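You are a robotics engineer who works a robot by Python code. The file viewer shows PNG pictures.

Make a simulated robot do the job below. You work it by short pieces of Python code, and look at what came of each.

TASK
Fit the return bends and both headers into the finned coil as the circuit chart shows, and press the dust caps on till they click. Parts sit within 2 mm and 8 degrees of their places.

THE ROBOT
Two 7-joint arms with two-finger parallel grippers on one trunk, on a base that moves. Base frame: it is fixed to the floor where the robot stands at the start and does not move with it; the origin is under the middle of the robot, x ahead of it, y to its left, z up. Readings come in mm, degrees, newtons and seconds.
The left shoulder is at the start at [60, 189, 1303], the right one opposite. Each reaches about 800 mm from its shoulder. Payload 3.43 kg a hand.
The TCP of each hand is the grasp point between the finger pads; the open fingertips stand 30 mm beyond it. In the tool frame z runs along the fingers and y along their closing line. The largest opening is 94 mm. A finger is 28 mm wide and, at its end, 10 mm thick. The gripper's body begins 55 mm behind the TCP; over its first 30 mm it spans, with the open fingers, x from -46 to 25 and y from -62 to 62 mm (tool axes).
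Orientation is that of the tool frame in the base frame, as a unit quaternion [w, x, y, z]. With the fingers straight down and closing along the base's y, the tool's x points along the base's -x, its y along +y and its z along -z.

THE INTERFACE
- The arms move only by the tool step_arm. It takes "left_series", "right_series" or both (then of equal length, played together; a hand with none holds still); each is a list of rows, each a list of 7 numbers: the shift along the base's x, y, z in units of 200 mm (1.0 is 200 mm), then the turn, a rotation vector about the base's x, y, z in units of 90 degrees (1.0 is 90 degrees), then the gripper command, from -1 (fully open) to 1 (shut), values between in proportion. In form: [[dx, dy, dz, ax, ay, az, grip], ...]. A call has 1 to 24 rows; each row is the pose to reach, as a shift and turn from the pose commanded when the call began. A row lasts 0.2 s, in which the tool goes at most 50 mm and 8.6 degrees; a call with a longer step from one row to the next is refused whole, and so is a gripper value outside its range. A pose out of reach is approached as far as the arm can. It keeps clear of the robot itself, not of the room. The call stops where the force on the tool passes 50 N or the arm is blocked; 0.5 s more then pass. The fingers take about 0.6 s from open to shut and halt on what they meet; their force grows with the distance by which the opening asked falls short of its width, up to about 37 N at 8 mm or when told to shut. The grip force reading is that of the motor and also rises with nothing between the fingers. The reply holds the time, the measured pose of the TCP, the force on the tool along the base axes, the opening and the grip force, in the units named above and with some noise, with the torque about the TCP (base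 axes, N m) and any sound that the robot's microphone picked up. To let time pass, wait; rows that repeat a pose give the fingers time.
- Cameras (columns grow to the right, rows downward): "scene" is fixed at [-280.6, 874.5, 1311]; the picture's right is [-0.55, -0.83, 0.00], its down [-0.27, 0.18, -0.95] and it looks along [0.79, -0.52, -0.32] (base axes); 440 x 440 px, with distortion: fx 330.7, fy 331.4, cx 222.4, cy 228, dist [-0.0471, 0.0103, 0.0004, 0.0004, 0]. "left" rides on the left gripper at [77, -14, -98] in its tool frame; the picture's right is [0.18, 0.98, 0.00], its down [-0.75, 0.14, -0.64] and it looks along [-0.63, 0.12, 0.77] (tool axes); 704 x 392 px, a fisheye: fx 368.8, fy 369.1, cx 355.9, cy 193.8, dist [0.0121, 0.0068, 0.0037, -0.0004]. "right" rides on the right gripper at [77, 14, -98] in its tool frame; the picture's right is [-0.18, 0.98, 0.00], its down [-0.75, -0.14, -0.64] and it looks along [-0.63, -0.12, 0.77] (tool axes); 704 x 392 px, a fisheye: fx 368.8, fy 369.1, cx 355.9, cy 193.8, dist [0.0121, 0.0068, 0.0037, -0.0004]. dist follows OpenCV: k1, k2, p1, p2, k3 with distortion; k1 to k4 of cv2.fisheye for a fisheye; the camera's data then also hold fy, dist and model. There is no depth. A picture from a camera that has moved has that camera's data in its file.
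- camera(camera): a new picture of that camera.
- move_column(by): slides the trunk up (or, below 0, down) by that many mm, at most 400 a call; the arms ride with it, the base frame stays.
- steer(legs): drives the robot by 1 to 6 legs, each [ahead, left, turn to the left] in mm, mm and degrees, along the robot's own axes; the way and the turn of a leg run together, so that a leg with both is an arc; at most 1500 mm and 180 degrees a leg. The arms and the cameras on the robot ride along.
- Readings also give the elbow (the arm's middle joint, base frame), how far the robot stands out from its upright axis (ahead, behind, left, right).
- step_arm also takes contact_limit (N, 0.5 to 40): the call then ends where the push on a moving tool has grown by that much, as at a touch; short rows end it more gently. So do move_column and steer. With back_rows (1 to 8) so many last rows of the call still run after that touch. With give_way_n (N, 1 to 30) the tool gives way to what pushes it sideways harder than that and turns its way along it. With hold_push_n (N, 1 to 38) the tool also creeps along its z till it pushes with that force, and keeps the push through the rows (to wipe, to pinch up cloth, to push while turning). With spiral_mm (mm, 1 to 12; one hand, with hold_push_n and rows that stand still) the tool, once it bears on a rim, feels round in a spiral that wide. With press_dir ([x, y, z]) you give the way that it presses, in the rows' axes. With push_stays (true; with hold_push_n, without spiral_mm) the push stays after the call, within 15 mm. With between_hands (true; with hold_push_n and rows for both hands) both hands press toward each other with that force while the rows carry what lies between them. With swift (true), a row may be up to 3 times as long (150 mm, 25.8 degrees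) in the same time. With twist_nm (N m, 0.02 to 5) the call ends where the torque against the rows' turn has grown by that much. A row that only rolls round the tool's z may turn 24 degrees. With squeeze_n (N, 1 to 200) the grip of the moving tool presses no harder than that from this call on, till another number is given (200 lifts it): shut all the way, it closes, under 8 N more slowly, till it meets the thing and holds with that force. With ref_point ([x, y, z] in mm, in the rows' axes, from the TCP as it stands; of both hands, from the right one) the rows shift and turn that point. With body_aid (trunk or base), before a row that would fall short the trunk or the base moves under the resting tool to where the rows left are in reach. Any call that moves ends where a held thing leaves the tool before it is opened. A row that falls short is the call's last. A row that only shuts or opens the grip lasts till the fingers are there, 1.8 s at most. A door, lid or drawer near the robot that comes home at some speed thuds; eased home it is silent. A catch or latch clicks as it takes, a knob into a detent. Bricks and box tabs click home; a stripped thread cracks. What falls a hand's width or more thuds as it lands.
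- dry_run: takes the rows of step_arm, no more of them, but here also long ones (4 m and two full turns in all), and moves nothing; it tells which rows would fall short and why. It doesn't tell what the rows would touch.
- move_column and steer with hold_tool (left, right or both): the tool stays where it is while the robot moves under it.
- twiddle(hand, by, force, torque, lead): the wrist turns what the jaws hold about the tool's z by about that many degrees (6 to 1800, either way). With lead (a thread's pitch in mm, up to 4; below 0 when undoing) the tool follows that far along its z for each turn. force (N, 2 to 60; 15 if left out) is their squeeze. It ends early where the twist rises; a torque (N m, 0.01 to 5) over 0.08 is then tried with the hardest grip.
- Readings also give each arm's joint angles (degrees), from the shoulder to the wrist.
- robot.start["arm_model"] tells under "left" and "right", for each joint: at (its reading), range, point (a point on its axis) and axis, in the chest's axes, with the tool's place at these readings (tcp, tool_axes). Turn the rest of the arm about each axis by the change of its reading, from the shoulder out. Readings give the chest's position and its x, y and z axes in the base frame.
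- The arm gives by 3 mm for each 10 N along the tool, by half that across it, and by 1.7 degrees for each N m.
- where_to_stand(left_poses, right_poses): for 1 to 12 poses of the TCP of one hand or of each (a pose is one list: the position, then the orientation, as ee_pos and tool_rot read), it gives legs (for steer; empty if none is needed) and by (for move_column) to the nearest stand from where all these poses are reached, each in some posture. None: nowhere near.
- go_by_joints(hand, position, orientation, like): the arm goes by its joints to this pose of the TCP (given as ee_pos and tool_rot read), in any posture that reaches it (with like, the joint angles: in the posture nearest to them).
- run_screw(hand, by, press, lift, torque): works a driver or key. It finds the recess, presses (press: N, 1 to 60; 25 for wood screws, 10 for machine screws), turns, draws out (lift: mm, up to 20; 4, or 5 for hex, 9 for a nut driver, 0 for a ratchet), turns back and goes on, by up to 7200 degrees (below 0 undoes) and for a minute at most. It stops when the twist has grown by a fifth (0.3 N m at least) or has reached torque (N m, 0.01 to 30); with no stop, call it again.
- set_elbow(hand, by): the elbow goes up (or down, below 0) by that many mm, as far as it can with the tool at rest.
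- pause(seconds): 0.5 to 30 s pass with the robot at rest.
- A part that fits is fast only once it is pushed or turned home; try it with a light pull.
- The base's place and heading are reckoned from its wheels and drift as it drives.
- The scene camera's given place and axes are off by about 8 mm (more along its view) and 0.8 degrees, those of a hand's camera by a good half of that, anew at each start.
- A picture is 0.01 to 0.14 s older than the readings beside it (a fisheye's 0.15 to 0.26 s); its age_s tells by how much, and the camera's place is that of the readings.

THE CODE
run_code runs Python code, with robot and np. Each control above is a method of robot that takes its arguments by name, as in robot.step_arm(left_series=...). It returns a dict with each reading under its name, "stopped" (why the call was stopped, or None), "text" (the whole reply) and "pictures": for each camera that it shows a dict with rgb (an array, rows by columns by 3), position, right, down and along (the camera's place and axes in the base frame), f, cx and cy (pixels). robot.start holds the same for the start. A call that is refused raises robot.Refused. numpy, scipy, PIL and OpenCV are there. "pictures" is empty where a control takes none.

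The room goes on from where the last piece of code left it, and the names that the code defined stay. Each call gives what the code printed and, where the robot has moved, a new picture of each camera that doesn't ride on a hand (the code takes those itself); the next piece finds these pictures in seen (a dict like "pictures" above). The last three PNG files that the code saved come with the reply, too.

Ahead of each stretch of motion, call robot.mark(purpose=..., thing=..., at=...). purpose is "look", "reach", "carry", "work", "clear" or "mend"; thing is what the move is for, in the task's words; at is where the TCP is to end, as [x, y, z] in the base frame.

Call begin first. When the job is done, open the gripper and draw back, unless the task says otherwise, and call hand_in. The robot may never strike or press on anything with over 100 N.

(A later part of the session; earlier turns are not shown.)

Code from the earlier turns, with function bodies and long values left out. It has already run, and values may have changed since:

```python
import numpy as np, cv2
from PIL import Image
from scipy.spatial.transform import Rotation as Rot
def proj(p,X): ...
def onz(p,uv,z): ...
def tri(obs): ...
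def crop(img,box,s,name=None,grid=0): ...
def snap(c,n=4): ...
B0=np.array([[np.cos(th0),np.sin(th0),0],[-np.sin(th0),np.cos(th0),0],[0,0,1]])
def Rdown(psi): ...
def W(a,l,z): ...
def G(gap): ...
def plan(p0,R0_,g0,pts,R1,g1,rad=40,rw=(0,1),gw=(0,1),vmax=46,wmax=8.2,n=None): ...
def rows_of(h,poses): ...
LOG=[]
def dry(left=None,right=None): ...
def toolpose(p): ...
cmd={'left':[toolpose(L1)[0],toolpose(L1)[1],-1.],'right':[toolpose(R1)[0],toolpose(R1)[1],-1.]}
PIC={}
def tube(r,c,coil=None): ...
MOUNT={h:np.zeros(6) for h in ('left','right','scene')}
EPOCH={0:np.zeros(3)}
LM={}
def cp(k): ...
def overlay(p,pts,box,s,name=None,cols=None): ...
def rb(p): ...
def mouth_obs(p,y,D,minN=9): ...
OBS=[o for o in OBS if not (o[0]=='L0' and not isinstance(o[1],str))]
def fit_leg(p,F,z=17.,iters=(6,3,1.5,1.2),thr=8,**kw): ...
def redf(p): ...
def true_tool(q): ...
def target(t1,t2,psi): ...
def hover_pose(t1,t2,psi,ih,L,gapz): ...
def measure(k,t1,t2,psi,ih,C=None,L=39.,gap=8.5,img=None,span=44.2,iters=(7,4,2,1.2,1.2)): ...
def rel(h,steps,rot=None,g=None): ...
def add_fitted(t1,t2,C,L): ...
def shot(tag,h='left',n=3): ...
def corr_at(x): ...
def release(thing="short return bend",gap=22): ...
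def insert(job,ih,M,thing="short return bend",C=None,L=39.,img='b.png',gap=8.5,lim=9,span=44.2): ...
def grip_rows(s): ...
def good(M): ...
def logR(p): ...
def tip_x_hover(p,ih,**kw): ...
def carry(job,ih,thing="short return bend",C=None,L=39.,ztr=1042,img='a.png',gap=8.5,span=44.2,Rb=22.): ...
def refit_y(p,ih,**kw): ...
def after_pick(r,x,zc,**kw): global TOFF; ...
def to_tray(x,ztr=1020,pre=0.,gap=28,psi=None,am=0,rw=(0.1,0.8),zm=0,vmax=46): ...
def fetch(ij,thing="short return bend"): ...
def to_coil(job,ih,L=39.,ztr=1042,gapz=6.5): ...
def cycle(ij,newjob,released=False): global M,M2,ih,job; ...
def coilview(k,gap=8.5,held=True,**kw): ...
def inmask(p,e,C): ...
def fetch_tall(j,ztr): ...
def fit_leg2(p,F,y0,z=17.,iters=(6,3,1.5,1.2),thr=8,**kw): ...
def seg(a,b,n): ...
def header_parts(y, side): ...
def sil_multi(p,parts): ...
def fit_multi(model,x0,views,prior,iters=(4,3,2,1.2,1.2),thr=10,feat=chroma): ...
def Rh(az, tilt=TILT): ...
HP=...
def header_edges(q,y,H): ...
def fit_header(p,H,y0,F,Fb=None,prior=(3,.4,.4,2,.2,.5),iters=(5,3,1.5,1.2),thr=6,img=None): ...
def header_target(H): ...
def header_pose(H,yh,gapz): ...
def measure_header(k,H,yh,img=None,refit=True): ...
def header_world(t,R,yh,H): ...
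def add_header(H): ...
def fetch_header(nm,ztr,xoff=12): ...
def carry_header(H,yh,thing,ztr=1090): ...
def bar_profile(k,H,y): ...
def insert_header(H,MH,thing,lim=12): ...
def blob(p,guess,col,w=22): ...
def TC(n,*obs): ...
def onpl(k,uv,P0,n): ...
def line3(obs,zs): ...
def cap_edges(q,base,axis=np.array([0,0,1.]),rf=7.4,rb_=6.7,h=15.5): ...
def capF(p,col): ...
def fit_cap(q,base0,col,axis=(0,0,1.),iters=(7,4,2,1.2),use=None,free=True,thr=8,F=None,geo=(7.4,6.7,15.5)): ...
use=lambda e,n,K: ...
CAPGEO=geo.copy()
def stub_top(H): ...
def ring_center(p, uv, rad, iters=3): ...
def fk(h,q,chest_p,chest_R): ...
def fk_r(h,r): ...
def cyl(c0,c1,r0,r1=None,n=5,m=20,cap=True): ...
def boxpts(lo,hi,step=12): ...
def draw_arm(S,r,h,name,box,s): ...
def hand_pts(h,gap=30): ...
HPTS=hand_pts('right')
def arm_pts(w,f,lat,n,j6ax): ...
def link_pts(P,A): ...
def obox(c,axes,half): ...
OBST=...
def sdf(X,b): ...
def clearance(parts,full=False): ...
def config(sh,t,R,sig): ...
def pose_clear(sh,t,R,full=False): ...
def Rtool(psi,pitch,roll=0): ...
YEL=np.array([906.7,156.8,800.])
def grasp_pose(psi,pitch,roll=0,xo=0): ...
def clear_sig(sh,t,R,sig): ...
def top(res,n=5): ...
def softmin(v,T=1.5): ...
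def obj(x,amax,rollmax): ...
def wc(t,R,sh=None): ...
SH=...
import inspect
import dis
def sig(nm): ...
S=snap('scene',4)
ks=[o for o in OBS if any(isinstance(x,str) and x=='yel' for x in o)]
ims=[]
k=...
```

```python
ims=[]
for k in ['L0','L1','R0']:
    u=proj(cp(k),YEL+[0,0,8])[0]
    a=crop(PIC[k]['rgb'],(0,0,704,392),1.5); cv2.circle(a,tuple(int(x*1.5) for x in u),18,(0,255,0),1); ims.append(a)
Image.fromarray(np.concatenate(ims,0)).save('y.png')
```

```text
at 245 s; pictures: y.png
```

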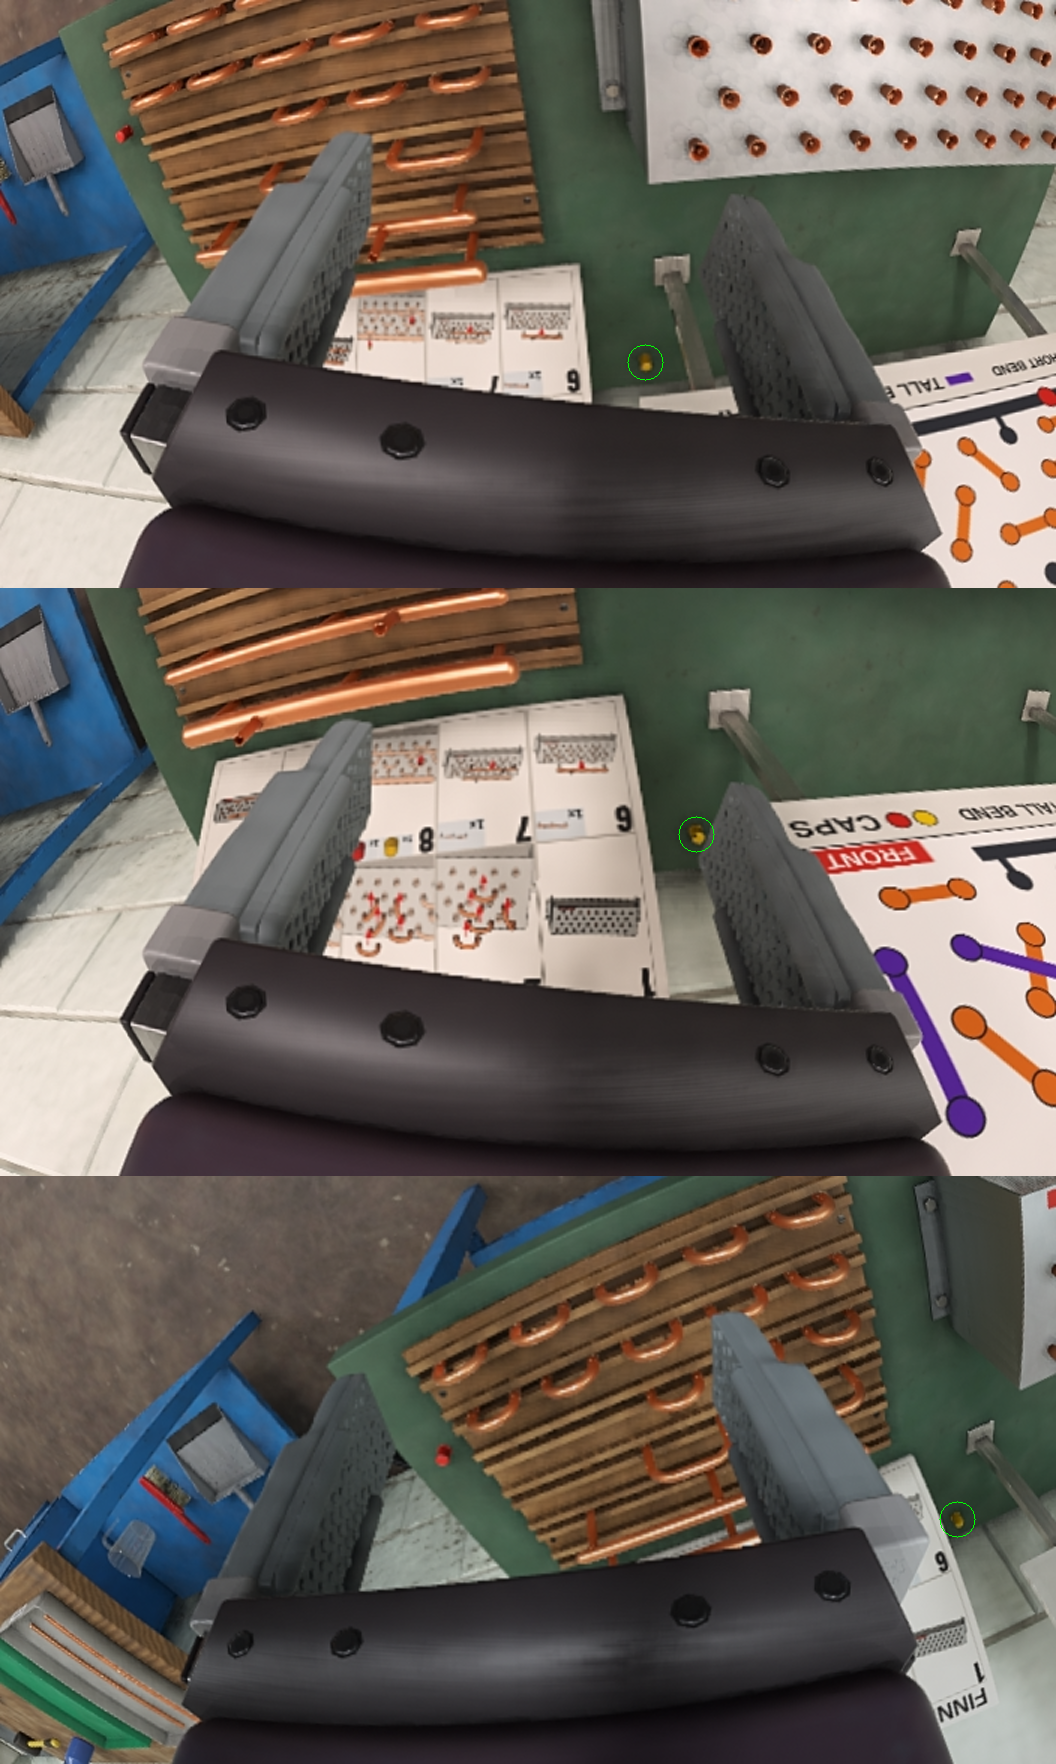

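```python
am=robot.start['arm_model']['right']
print(am)
P,A,t,R=fk_r('right',LOG[-1]); print(np.round(P,1),np.round(A,2),t)
print({k:v.shape for k,v in link_pts(P,A).items()}, {k:(v.min(0),v.max(0)) for k,v in HPTS.items()})
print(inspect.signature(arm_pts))
dis.dis(arm_pts)
```

```text
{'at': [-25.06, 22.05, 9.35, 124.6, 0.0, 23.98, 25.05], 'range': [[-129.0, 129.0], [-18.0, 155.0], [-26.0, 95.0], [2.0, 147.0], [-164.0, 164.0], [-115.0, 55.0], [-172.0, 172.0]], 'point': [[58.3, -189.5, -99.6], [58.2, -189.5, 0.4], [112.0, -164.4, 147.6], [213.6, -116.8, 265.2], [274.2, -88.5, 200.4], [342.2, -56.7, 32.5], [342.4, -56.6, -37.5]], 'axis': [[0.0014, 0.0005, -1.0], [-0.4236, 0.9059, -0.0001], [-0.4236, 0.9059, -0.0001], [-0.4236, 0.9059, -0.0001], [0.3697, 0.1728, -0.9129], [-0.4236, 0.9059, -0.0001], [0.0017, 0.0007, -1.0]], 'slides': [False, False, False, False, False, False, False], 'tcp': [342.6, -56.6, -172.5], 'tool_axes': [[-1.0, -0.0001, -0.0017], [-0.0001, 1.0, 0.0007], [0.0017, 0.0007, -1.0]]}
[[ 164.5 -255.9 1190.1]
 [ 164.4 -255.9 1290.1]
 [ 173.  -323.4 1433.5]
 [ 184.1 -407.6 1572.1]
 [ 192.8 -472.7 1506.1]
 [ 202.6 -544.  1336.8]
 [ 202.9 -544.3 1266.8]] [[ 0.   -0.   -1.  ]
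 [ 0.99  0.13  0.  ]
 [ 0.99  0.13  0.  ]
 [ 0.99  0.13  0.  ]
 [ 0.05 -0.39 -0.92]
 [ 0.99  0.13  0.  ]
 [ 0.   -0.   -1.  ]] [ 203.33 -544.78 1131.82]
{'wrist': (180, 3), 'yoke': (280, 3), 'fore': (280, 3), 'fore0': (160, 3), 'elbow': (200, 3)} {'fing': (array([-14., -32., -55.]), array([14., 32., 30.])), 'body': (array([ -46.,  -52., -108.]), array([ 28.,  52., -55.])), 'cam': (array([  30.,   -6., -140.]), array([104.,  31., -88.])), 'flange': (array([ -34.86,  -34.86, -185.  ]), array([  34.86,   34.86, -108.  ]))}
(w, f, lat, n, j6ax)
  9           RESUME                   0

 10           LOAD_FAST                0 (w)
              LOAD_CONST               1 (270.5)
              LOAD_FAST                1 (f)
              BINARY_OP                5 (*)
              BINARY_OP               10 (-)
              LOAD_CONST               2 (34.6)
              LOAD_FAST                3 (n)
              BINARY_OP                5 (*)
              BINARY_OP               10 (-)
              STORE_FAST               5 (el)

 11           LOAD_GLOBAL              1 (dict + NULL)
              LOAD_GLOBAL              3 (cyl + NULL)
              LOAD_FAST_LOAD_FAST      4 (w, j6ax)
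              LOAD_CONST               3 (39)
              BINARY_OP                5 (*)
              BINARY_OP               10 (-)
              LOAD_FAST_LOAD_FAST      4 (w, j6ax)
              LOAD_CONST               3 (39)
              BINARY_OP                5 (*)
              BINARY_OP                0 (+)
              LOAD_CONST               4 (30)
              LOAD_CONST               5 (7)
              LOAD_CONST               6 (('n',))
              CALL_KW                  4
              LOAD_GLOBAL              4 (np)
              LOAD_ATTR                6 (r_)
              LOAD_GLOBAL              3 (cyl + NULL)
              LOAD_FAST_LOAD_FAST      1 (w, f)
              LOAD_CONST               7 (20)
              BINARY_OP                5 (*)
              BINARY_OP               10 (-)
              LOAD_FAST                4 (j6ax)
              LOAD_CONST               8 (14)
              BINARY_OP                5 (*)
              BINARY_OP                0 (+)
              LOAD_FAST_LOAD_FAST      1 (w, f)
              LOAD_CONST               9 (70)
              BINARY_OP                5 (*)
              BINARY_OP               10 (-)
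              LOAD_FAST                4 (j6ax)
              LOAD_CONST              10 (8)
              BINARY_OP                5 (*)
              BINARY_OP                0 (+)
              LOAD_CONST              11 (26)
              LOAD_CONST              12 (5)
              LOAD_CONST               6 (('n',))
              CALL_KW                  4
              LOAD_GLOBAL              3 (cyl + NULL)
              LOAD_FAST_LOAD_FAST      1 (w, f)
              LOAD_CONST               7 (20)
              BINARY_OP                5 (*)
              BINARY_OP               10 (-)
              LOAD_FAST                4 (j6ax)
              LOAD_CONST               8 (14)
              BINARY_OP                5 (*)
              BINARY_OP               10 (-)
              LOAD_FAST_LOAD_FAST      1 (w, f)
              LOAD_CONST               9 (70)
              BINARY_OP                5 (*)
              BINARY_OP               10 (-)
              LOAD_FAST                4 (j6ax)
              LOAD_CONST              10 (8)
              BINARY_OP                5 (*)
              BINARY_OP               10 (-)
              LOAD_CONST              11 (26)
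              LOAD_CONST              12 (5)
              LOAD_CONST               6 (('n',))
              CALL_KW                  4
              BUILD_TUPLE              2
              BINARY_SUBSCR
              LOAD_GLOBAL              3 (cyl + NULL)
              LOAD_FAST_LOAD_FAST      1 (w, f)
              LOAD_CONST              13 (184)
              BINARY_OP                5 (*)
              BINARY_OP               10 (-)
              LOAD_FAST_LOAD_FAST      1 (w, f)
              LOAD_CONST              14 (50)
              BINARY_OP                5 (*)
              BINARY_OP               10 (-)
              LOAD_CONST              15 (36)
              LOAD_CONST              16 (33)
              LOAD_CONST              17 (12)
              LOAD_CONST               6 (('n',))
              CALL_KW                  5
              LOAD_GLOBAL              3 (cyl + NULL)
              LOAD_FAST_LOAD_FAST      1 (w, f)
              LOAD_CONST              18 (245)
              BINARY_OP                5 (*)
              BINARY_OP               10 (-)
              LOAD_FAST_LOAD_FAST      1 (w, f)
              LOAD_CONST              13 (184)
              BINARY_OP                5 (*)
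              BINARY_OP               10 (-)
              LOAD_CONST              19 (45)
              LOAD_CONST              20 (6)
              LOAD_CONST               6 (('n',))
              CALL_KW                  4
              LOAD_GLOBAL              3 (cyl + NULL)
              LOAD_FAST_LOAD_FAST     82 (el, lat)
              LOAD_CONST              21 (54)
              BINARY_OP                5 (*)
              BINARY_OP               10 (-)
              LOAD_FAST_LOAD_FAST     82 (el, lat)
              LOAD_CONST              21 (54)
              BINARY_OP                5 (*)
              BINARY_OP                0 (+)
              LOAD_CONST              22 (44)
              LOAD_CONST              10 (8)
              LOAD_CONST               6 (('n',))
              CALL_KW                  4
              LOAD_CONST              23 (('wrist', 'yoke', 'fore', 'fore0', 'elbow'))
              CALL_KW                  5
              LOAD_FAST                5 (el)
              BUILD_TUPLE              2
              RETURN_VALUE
at 245 s; pictures: none, as the robot has not moved
```

```python
def Rz(d): return Rot.from_euler('z',d,degrees=True).as_matrix()
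def stand(sh,hd): return np.r_[np.array(sh[:2],float)-(Rz(hd)@[58.3,-189.5,0])[:2],0]
CB=stand((504,-183),22.); print(CB)
c_now=np.array([177.2,-1.3,0]); h_now=-0.3
def virt(t,R,C=CB,hd=22.):
    Q=Rz(h_now)@Rz(-hd); return c_now+Q@(np.array(t,float)-C),Q@R
# parked right hand at stand B (bench)
t0=Rz(22.)@Rz(-h_now)@(np.array([367.2,-450.4,1129.2])-c_now)+CB; R0v=Rz(22.)@Rz(-h_now)@cmd['right'][1]
print(t0,np.degrees(np.arctan2(R0v[1,0],R0v[0,0])))
SH=np.array([504,-183,1290.])
way=[(t0,R0v),((800,-200,1125),Rtool(130,2,0)),((850,-30,1120),Rtool(100,6,3)),((868,90,1115),Rtool(90,10,4.8)),((874,165,1090),Rtool(87,12,4.8)),((880,176,1030),Rtool(88,11,5)),((884,174,990),Rtool(85,8,4.8)),((892,163,950),Rtool(83,4.3,4.5)),((896,156,910),Rtool(83,1.7,3)),((904,152,870),Rtool(89,-.4,.7)),grasp_pose(89,-2.3,-2.1,5)]
for t,R in way:
    res,feas,L=wc(np.array(t,float),R); print(np.round(t),top(res,3),feas[:1],feas[-1:],round(L))
seq=[virt(t,R)+(0.,) for t,R in way[1:]]
seq+=[virt(t,R)+(0.,) for t,R in way[-2:2:-1]]
seq+=[virt((800,-20,1120),Rtool(110,4,0))+(0.,),virt((680,60,1120),Rtool(135,0,0))+(0.,),virt((566,326,1105),Rtool(150,0,0))+(0.,),virt((566,326,1050),Rtool(150,0,0))+(0.,)]
print(len(seq)); print(dry(right=seq))
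```

```text
[378.96 -29.14   0.  ]
[ 725.16 -372.55 1129.2 ] 157.3
[ 725. -373. 1129.] [(('fing', 'sheet'), np.float64(137.5)), (('body', 'sheet'), np.float64(155.4)), (('body', 'wall'), np.float64(184.5))] [np.float64(36.0)] [np.float64(66.0)] 183
[ 800 -200 1125] [(('fing', 'sheet'), np.float64(66.4)), (('body', 'wall'), np.float64(102.8)), (('body', 'sheet'), np.float64(116.3))] [np.float64(38.0)] [np.float64(66.0)] 191
[ 850  -30 1120] [(('fing', 'sheet'), np.float64(27.1)), (('body', 'wall'), np.float64(60.9)), (('wrist', 'wall'), np.float64(72.4))] [np.float64(38.0)] [np.float64(56.0)] 229
[ 868   90 1115] [(('fing', 'sheet'), np.float64(16.0)), (('wrist', 'wall'), np.float64(49.2)), (('body', 'wall'), np.float64(50.4))] [np.float64(36.0)] [np.float64(48.0)] 262
[ 874  165 1090] [(('wrist', 'wall'), np.float64(44.5)), (('body', 'wall'), np.float64(46.0)), (('body', 'post'), np.float64(46.6))] [np.float64(34.0)] [np.float64(44.0)] 276
[ 880  176 1030] [(('wrist', 'wall'), np.float64(36.7)), (('body', 'sheet'), np.float64(37.5)), (('fore', 'chart'), np.float64(39.5))] [np.float64(34.0)] [np.float64(46.0)] 270
[884 174 990] [(('body', 'sheet'), np.float64(31.9)), (('wrist', 'wall'), np.float64(33.8)), (('fore', 'chart'), np.float64(35.5))] [np.float64(34.0)] [np.float64(48.0)] 270
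[892 163 950] [(('body', 'sheet'), np.float64(24.9)), (('wrist', 'wall'), np.float64(25.9)), (('body', 'wall'), np.float64(27.0))] [np.float64(36.0)] [np.float64(48.0)] 280
[896 156 910] [(('body', 'wall'), np.float64(24.6)), (('body', 'sheet'), np.float64(25.0)), (('wrist', 'wall'), np.float64(25.5))] [np.float64(38.0)] [np.float64(50.0)] 289
[904 152 870] [(('body', 'wall'), np.float64(21.9)), (('body', 'sheet'), np.float64(22.9)), (('fore0', 'chart'), np.float64(23.9))] [np.float64(38.0)] [np.float64(48.0)] 300
[906. 153. 835.] [(('fore0', 'chart'), np.float64(16.4)), (('yoke', 'sheet'), np.float64(20.6)), (('fore', 'sheet'), np.float64(22.3))] [np.float64(36.0)] [np.float64(46.0)] 308
21
every row is in reach
at 245 s; pictures: scene
```

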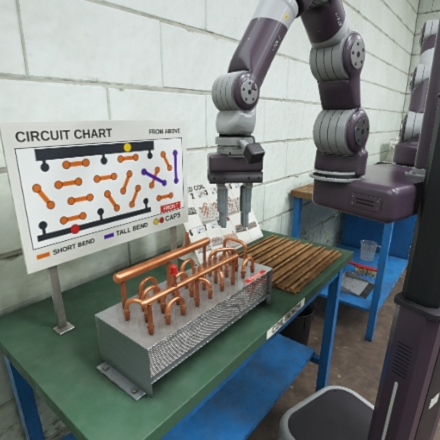

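```python
robot.mark(purpose='reach',thing='yellow dust cap',at=[float(x) for x in np.round(W(906,153,835))])
r=robot.steer(legs=[[80,25,40.5]]); LOG.append({k:v for k,v in r.items() if k!='pictures'})
print(r['text'])
c=r['robot x, y, heading']; print(B0@np.array([c[0],c[1],0]),c[2]-18.5)
k=shot('D','left',3); crop(PIC[k]['rgb'],(0,0,704,392),1.5,'l.png'); kL=k
k=shot('D','right',3); crop(PIC[k]['rgb'],(0,0,704,392),1.5,'r.png'); kR=k
```

```text
t: 247.6
left_ee_pos: [-71.0, 455.4, 1150.5]
left_tool_rot: [-0.001, -0.128, 0.992, 0.0]
left_ft_force: [-0.3, -0.5, 0.0]
left_ft_torque: [-0.01, 0.0, -0.02]
left_finger_gap: 30.2
left_grasp_force: 0.1
left_joint angles: [94.7, 15.9, 13.2, 117.9, -0.2, 33.0, -120.9]
left_elbow: [57.4, 335.9, 1565.1]
right_ee_pos: [682.9, -167.1, 1130.7]
right_tool_rot: [0.002, 0.03, 1.0, 0.001]
right_ft_force: [0.8, -0.3, 0.1]
right_ft_torque: [0.01, 0.0, 0.02]
right_finger_gap: 94.1
right_grasp_force: 0.1
right_joint angles: [63.8, 25.4, -6.2, 137.8, 0.3, 22.8, -19.3]
right_elbow: [556.5, -111.5, 1570.2]
trunk travel left (down, up): [-861.0, 129.0]
robot x, y, heading: [244.7, 49.8, 41.3]
stands out: [253.0, 262.0, 569.0, 504.0]
chest position: [244.5, 48.1, 1289.4]
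chest axes: [[0.752, 0.6592, 0.0006], [-0.6592, 0.752, 0.0001], [-0.0004, -0.0005, 1.0]]
[247.86 -30.42   0.  ] 22.799999999999997
at 248 s; pictures: scene, l.png, r.png
```

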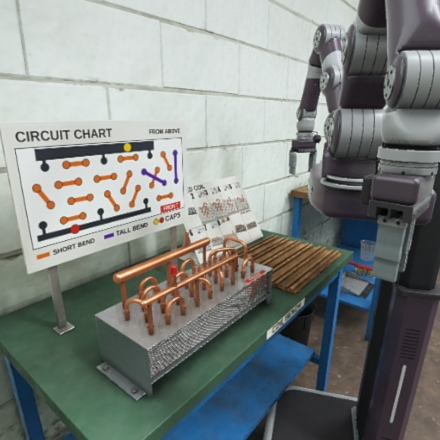

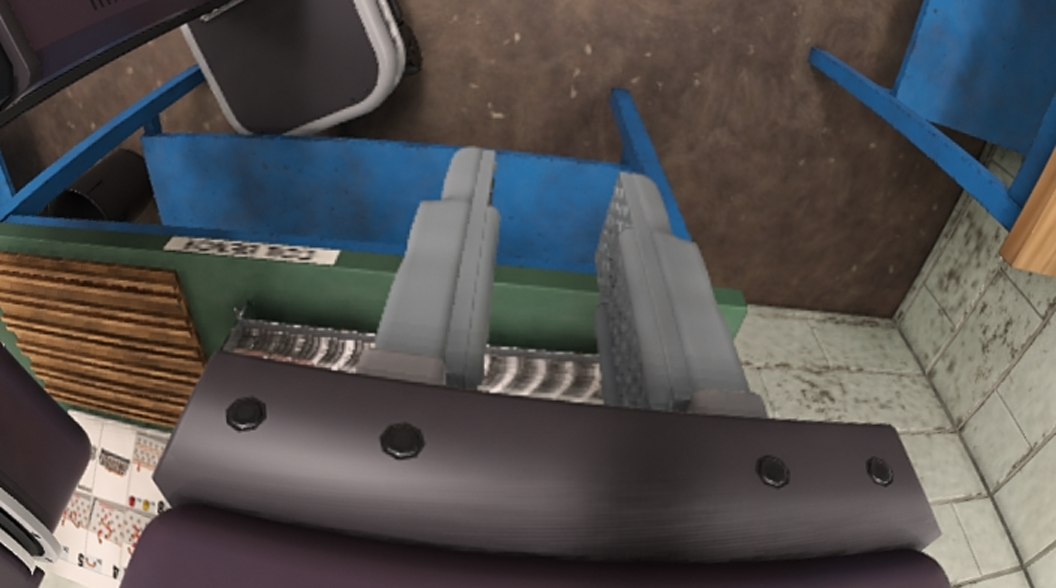

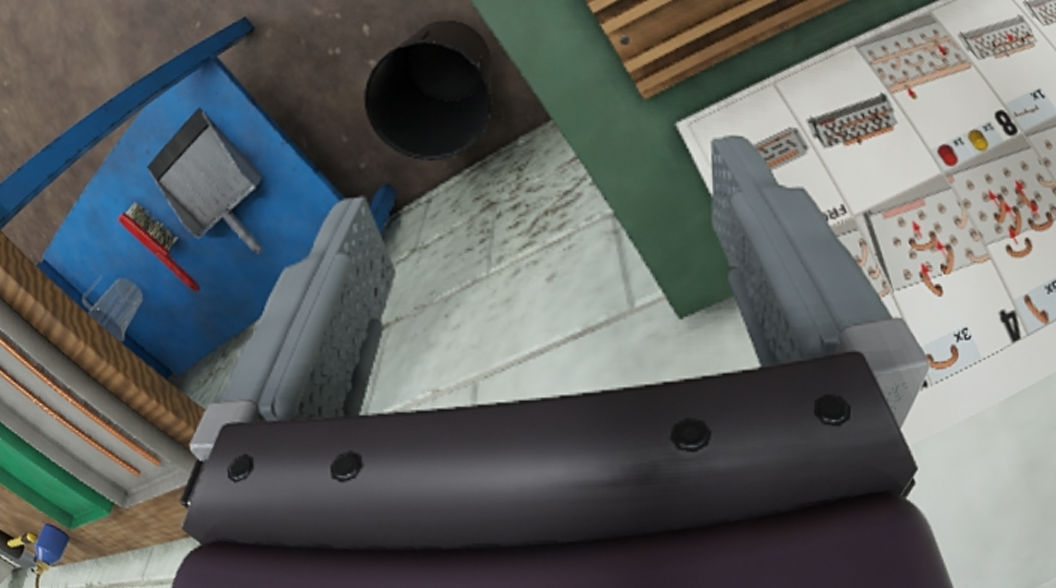

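```python
for k in (kL,kR):
    q=cp(k); print(k,q['position'])
    for n in LM:
        u=proj(q,LM[n])[0]
        if 0<u[0]<704 and 0<u[1]<392: print('  ',n,u)
overlay(cp(kR),[np.array([LM[n] for n in LM])],(380,0,520,110),7,'r.png')
edge=np.array([[a,l,800] for a in (357,365) for l in np.arange(-400,800,20.)])
overlay(cp(kL),[np.array([LM[n] for n in LM]),edge],(0,130,260,290),5,'l.png')
```

```text
D61 [   3.83  444.39 1247.63]
   arrow6 [154.04 326.44]
   boltF [173.54 252.14]
   boltN [162.44 215.38]
   cFR [166.6  308.23]
   cNR [139.39 245.75]
   flangeF [172.5  256.05]
   pf1 [206.87 305.79]
   pf2 [221.98 308.87]
   pf3 [209.53 314.57]
   rail0near [114.8  191.82]
   rail1far [125.87 222.07]
   rail1near [122.98 214.58]
   rail2far [133.52 241.97]
   rail2near [130.85 235.2 ]
   sFL [147.8  277.05]
   sFR [ 29.51 251.14]
   sNL [118.23 203.61]
   sheetBL [174.82 300.38]
   sheetBR [ 44.53 271.52]
   stubThick [ 45.9  303.11]
   stubThin [ 78.95 299.1 ]
   yel [212.69 340.71]
D62 [ 528.27 -332.98 1228.89]
   sFR [415.04  24.46]
   sheetBR [448.77  80.45]
   stubThick [565.53  25.7 ]
at 248 s; pictures: r.png, l.png
```

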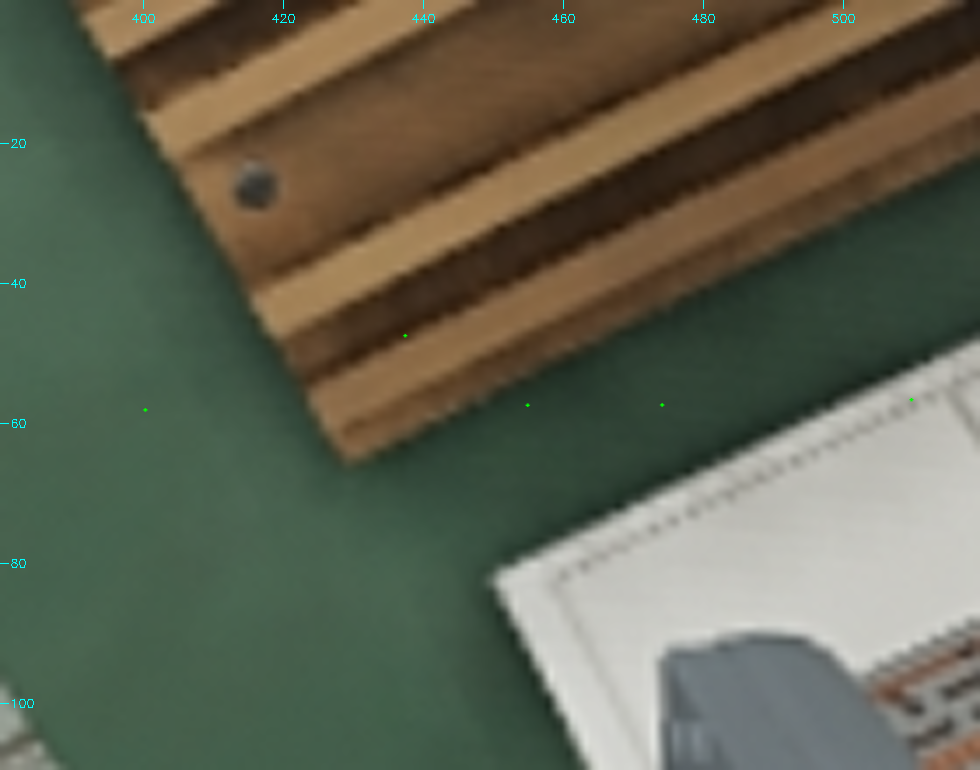

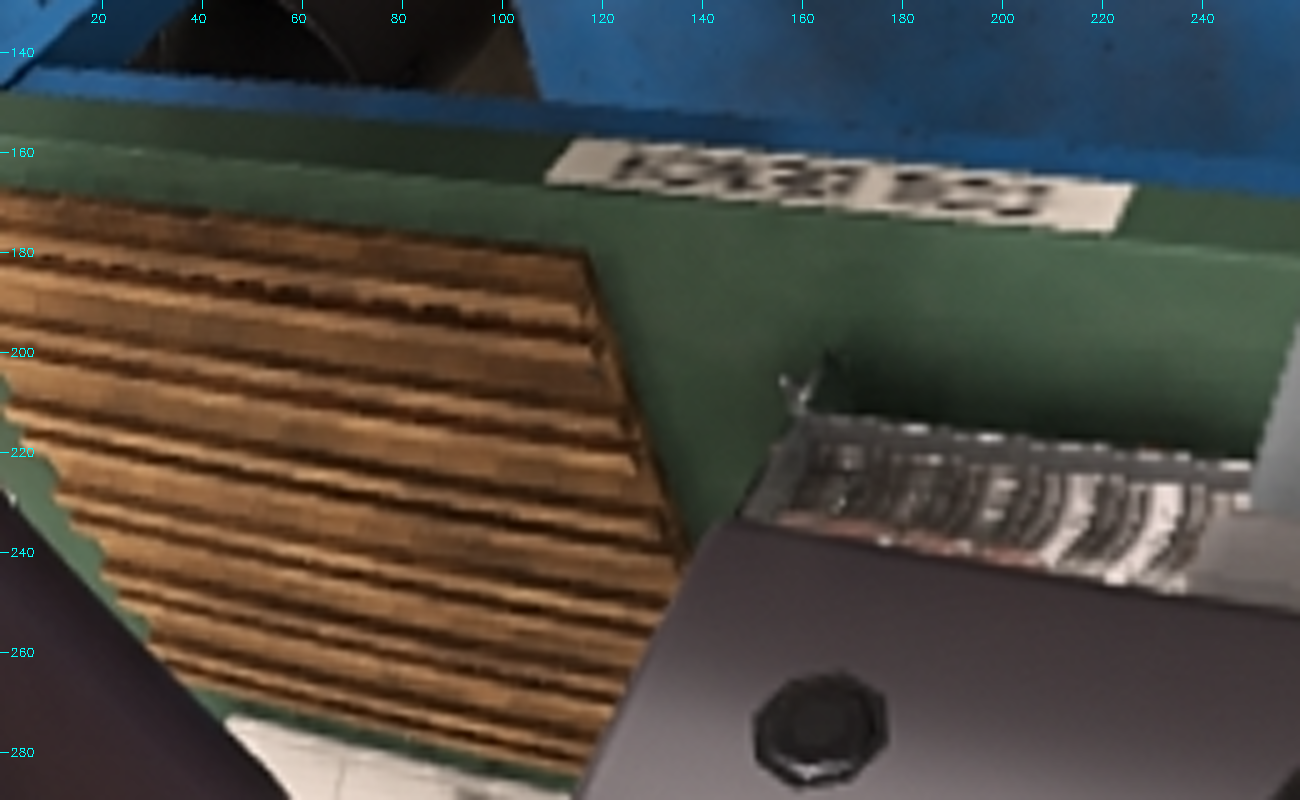

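```python
print(onz(cp(kL),[[110,166],[222,176],[0,157.5]],800))
r=robot.steer(legs=[[120,-54,0]]); LOG.append({k:v for k,v in r.items() if k!='pictures'})
print(r['text'])
c=r['robot x, y, heading']; print(B0@np.array([c[0],c[1],0]),c[2]-18.5)
k=shot('E','left',3); crop(PIC[k]['rgb'],(0,0,704,392),1.5,'l.png'); kL=k
k=shot('E','right',3); crop(PIC[k]['rgb'],(0,0,704,392),1.5,'r.png'); kR=k
P,A,t,R=fk_r('right',r); print(P[1],t)
```

```text
[[ 357.41   51.73  800.  ]
 [ 357.75  266.6   800.  ]
 [ 359.52 -259.4   800.  ]]
t: 249.5
left_ee_pos: [55.5, 494.7, 1150.6]
left_tool_rot: [-0.001, -0.128, 0.992, -0.001]
left_ft_force: [0.0, -0.9, 0.6]
left_ft_torque: [-0.02, 0.03, 0.0]
left_finger_gap: 30.2
left_grasp_force: 0.0
left_joint angles: [94.6, 15.9, 13.2, 118.0, -0.3, 32.9, -120.8]
left_elbow: [178.9, 373.6, 1564.0]
right_ee_pos: [808.3, -127.3, 1130.9]
right_tool_rot: [0.002, 0.03, 1.0, 0.001]
right_ft_force: [0.4, -0.1, 0.0]
right_ft_torque: [0.02, -0.01, -0.01]
right_finger_gap: 94.1
right_grasp_force: 0.2
right_joint angles: [63.8, 25.4, -6.2, 137.8, 0.3, 22.8, -19.3]
right_elbow: [680.7, -72.3, 1571.8]
trunk travel left (down, up): [-861.0, 129.0]
robot x, y, heading: [368.3, 85.7, 41.0]
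stands out: [249.0, 257.0, 569.0, 504.0]
chest position: [368.2, 87.6, 1289.0]
chest axes: [[0.7523, 0.6588, 0.0], [-0.6588, 0.7523, 0.0], [0.0, 0.0001, 1.0]]
[376.46 -35.59   0.  ] 22.5
[ 503.86 -186.18 1289.4 ] [ 723.89 -377.32 1131.01]
at 250 s; pictures: scene, l.png, r.png
```

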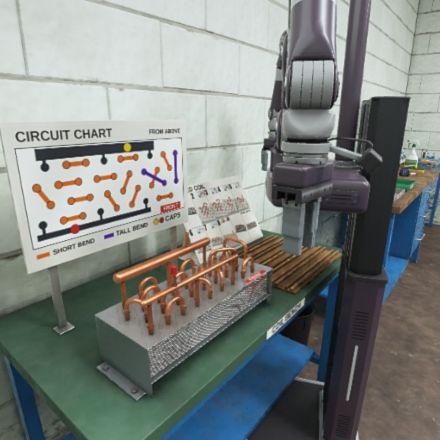

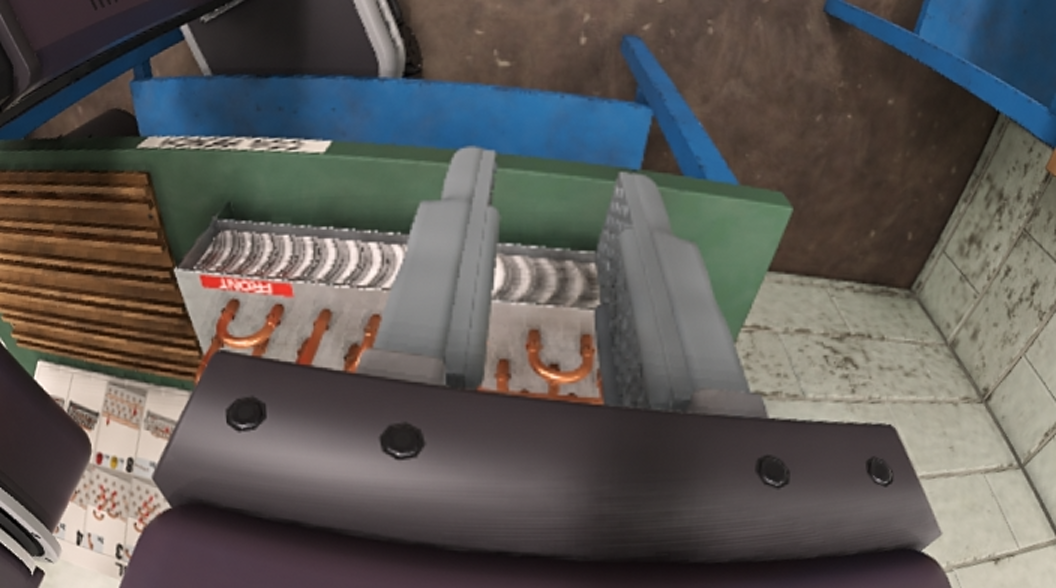

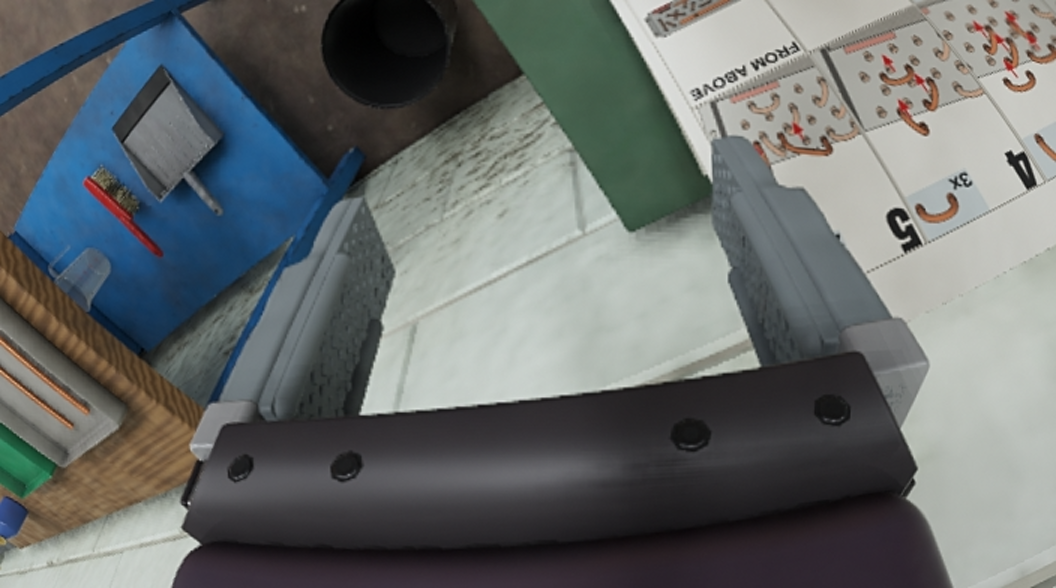

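```python
def box_edges(name,n=30):
    c,Rb,h=OBST[name]; E=[]
    for ax in range(3):
        o=[i for i in range(3) if i!=ax]
        for s1 in(-1,1):
            for s2 in(-1,1):
                p=np.zeros((n,3)); p[:,ax]=np.linspace(-1,1,n); p[:,o[0]]=s1; p[:,o[1]]=s2; E.append((p*h)@Rb.T+c)
    return np.concatenate(E)
print(kL,kR)
q=cp(kR); overlay(q,[proj(q,box_edges('sheet',40))],(352,0,704,260),3,'r.png')
q=cp('D62'); overlay(q,[proj(q,box_edges('sheet',40))],(352,0,704,320),3,'r2.png')
q=cp(kL); T=np.array([tube(r_,c_) for r_ in range(4) for c_ in range(9)])
overlay(q,[proj(q,box_edges('sheet',40)),proj(q,T),proj(q,np.array(list(LM.values())))],(0,100,420,392),3,'l.png')
```

```text
E63 E64
at 250 s; pictures: r.png, r2.png, l.png
```

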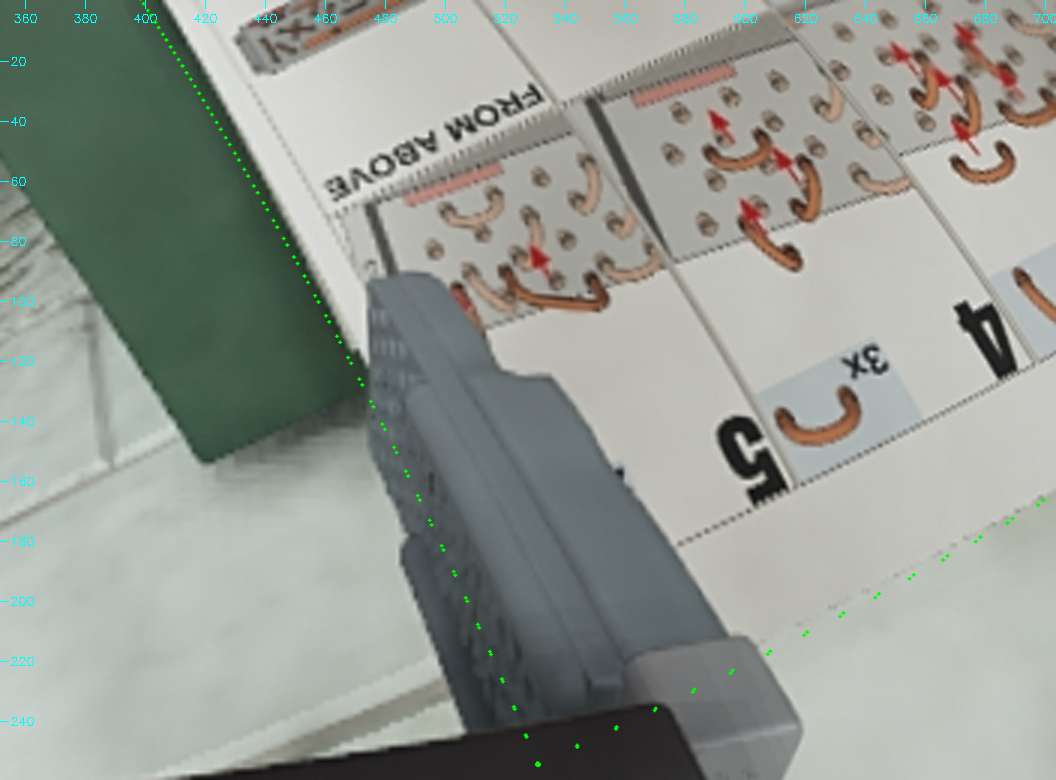

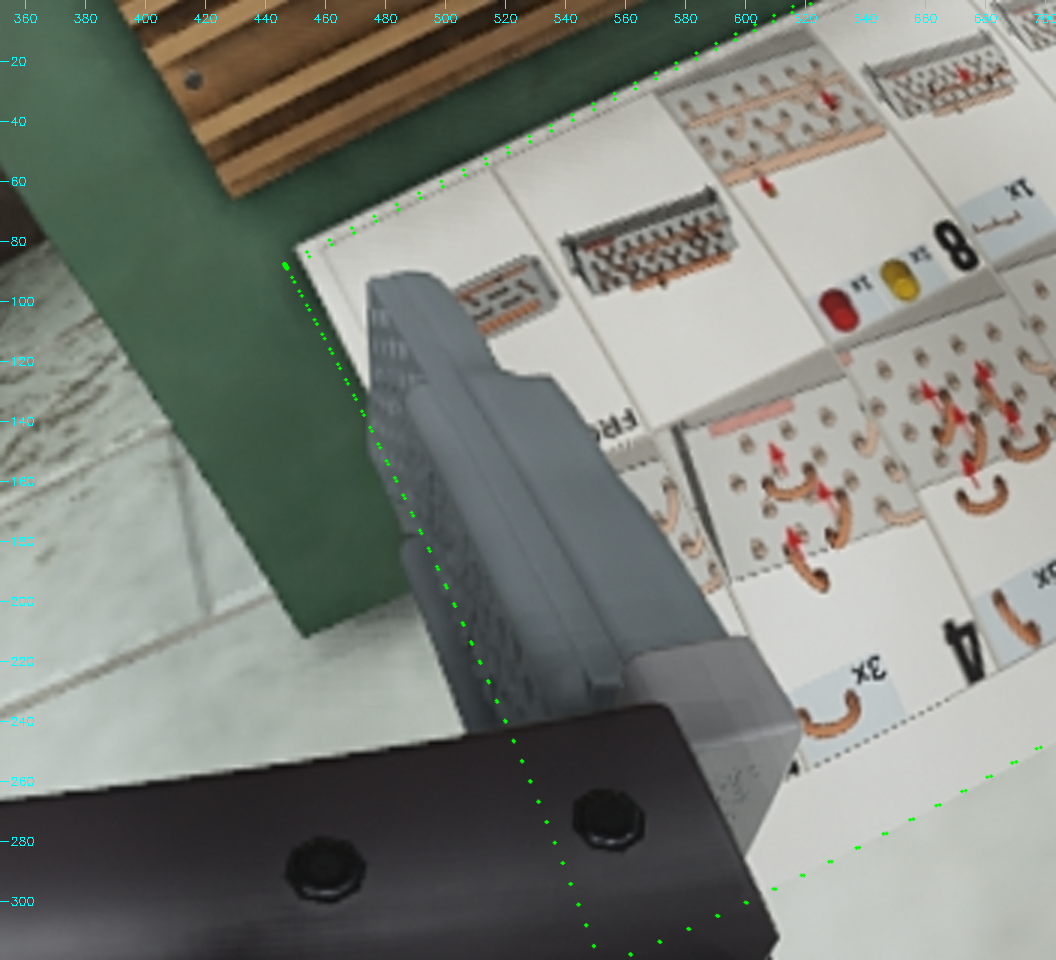

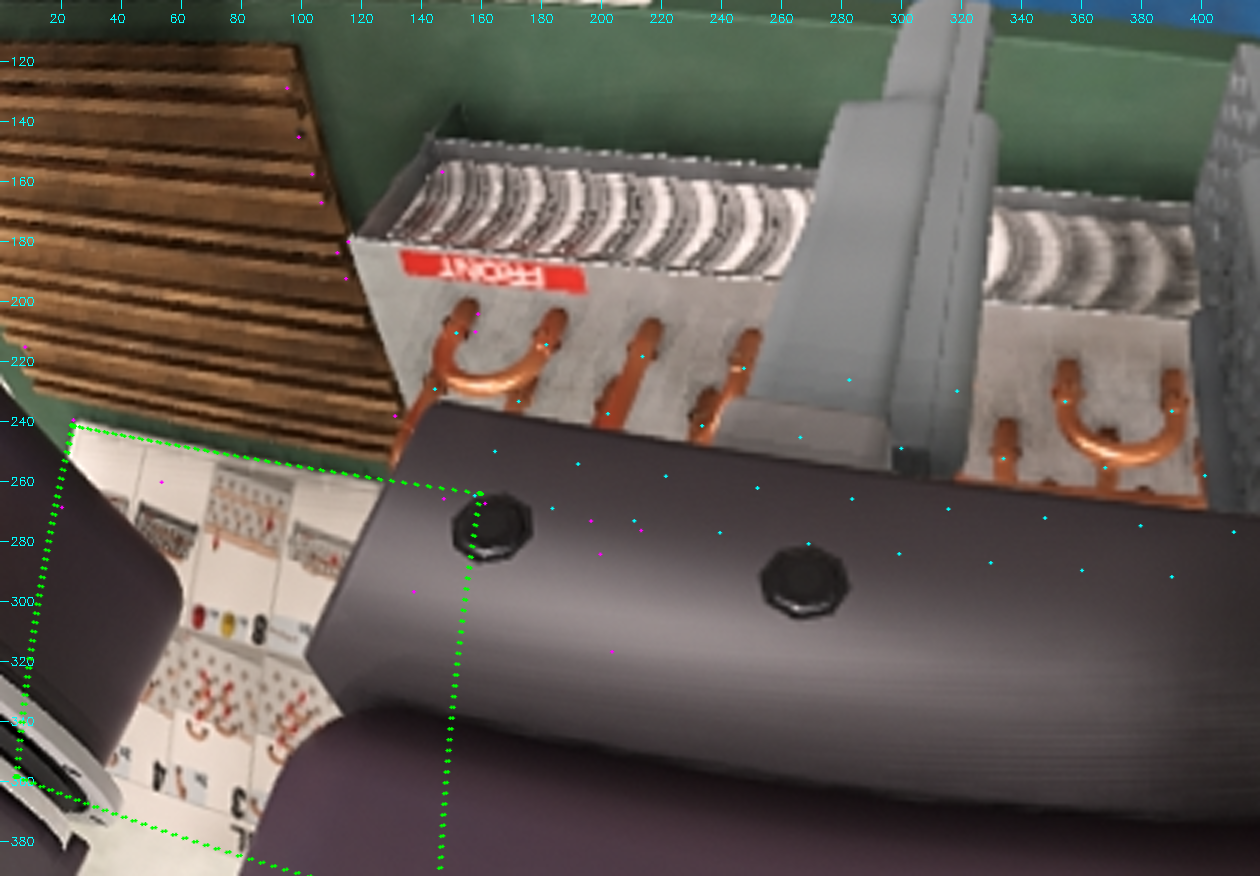

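```python
from scipy.interpolate import PchipInterpolator, CubicSpline
def way6(P6,g0,g1,gw=(0,1),vmax=40,wmax=7.5,ease=True):
    P6=np.array(P6,float); s=np.r_[0,np.cumsum(np.hypot(np.linalg.norm(np.diff(P6[:,:3],axis=0),axis=1)/vmax,np.linalg.norm(np.diff(P6[:,3:],axis=0),axis=1)/wmax))]
    f=CubicSpline(s,P6,bc_type='natural') if len(P6)>2 else PchipInterpolator(s,P6)
    n=int(np.ceil(s[-1]+(2.5 if ease else 0))); 
    v=np.minimum(1,np.minimum(np.arange(1,n+1)/2.2,np.arange(n,0,-1)/3.)) if ease else np.ones(n); u=np.cumsum(v)/v.sum()
    X=f(u*s[-1]); g=g0+(g1-g0)*np.clip((u-gw[0])/(gw[1]-gw[0]),0,1)
    return X,g
def poses6(X,g,off=np.zeros(3)): return [(B0.T@(x[:3]+off),B0.T@Rtool(*x[3:]),float(gg)) for x,gg in zip(X,g)]
def check6(X):
    for x in X:
        res,feas,L=wc(x[:3],Rtool(*x[3:])); print(np.round(x,1),[(k[0],k[1],float(v)) for k,v in top(res,3)],[float(v) for v in feas[:1]+feas[-1:]])
t,R=toolpose(PIC[kR]); tb=B0@t; Rb=B0@R; psi0=np.degrees(np.arctan2(Rb[1,0],Rb[0,0])); print(tb,psi0,Rot.from_matrix(Rb@Rdown(psi0).T).as_rotvec(degrees=True))
cmd['right']=[t.copy(),B0.T@Rdown(psi0),-1.]
t,R=toolpose(PIC[kL]); cmd['left']=[t.copy(),R.copy(),cmd['left'][2]]
SH=np.array([504,-186,1289.5])
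P6=[np.r_[tb,psi0,0,0],(795,-200,1136,128,2,1),(842,-20,1138,101,7,3),(865,105,1128,90,10,4.5),(876,168,1085,87,11.5,4.8)]
X,g=way6(P6,-1,G(28),gw=(0,.6)); check6(X); print(dry(right=poses6(X,g)))
```

```text
[ 726.22 -376.95 1129.74] 157.94713453391154 [-0.09 -0.23  0.  ]
[ 731.1 -365.1 1130.3  156.     0.1    0.1] [('fing', 'sheet', 131.8), ('body', 'sheet', 152.1), ('body', 'wall', 177.8)] [36.0, 66.0]
[ 740.9 -341.5 1131.5  152.     0.2    0.2] [('fing', 'sheet', 122.7), ('body', 'sheet', 146.4), ('body', 'wall', 166.1)] [36.0, 66.0]
[ 751.5 -315.5 1132.8  147.6    0.4    0.3] [('fing', 'sheet', 113.4), ('body', 'sheet', 141.0), ('body', 'wall', 153.8)] [36.0, 66.0]
[ 762.  -289.5 1133.9  143.2    0.7    0.4] [('fing', 'sheet', 104.4), ('body', 'sheet', 136.6), ('body', 'wall', 142.0)] [38.0, 66.0]
[ 772.1 -263.5 1134.8  138.8    0.9    0.6] [('fing', 'sheet', 95.7), ('body', 'wall', 130.8), ('body', 'sheet', 133.0)] [38.0, 66.0]
[ 781.8 -237.6 1135.5  134.4    1.3    0.7] [('fing', 'sheet', 87.4), ('body', 'wall', 120.4), ('body', 'sheet', 130.2)] [38.0, 66.0]
[ 791.  -211.7 1135.9  130.     1.8    0.9] [('fing', 'sheet', 79.6), ('body', 'wall', 110.8), ('body', 'sheet', 127.9)] [38.0, 64.0]
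[ 799.7 -185.8 1136.   125.6    2.3    1.1] [('fing', 'sheet', 72.4), ('body', 'wall', 102.2), ('body', 'sheet', 125.8)] [38.0, 64.0]
[ 807.8 -159.7 1135.8  121.2    3.     1.4] [('fing', 'sheet', 66.0), ('body', 'wall', 94.5), ('flange', 'wall', 123.6)] [40.0, 62.0]
[ 815.4 -133.3 1135.6  116.8    3.7    1.6] [('fing', 'sheet', 60.3), ('body', 'wall', 87.7), ('wrist', 'wall', 114.6)] [40.0, 62.0]
[ 822.5 -106.2 1135.5  112.6    4.5    1.9] [('fing', 'sheet', 55.4), ('body', 'wall', 81.8), ('wrist', 'wall', 104.7)] [40.0, 60.0]
[ 829.4  -78.3 1135.8  108.5    5.4    2.2] [('fing', 'sheet', 51.3), ('body', 'wall', 76.6), ('wrist', 'wall', 95.5)] [40.0, 58.0]
[ 835.9  -49.1 1136.6  104.5    6.2    2.6] [('fing', 'sheet', 48.3), ('body', 'wall', 72.0), ('wrist', 'wall', 86.7)] [38.0, 56.0]
[ 842.3  -18.4 1138.1  100.8    7.     3. ] [('fing', 'sheet', 46.5), ('body', 'wall', 67.9), ('wrist', 'wall', 78.6)] [38.0, 54.0]
[ 848.6   13.7 1140.1   97.4    7.9    3.5] [('fing', 'sheet', 45.7), ('body', 'wall', 64.0), ('wrist', 'wall', 70.9)] [38.0, 52.0]
[ 854.6   46.5 1140.3   94.3    8.6    3.9] [('fing', 'sheet', 43.9), ('body', 'wall', 60.4), ('wrist', 'wall', 63.9)] [38.0, 48.0]
[ 860.4   79.  1136.3   91.7    9.4    4.3] [('fing', 'sheet', 38.5), ('body', 'chart', 55.5), ('body', 'wall', 56.9)] [36.0, 46.0]
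[ 865.9  110.2 1125.6   89.7   10.1    4.5] [('fing', 'sheet', 32.2), ('body', 'chart', 48.3), ('wrist', 'wall', 51.8)] [36.0, 44.0]
[ 871.   139.6 1107.3   88.2   10.8    4.7] [('wrist', 'wall', 46.7), ('fing', 'sheet', 47.8), ('body', 'wall', 48.9)] [34.0, 44.0]
[ 874.4  158.6 1092.6   87.4   11.3    4.8] [('wrist', 'wall', 43.6), ('body', 'wall', 45.6), ('body', 'post', 47.1)] [34.0, 44.0]
[ 876.   168.  1085.    87.    11.5    4.8] [('wrist', 'wall', 42.2), ('body', 'wall', 44.0), ('body', 'post', 48.5)] [34.0, 44.0]
every row is in reach
at 250 s; pictures: scene
```

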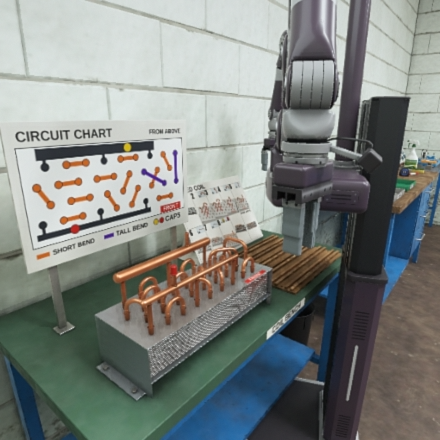

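```python
a=crop(PIC['D62']['rgb'],(370,120,470,240),7); b=crop(PIC['E64']['rgb'],(340,70,440,190),7)
Image.fromarray(np.concatenate([a,b],1)).save('w.png')
print(tri([(cp('D62'),(420.5,202.5)),(cp('E64'),(388.5,155))]))
print(tri([(cp('D62'),(408,143.5)),(cp('E64'),(382,100))]))
print(onz(cp('D62'),[[453,211.5]],800),onz(cp('E64'),[[420,153.5]],800))
```

```text
(array([ 989.96, -483.7 ,  702.41]), [array([-0.2,  0.2]), array([ 0.3, -0.2])])
(array([ 983.5 , -482.28,  500.64]), [array([ 0.3, -0.2]), array([-0.4,  0.2])])
[[ 951.24 -418.22  800.  ]] [[ 949.88 -417.24  800.  ]]
at 250 s; pictures: w.png
```

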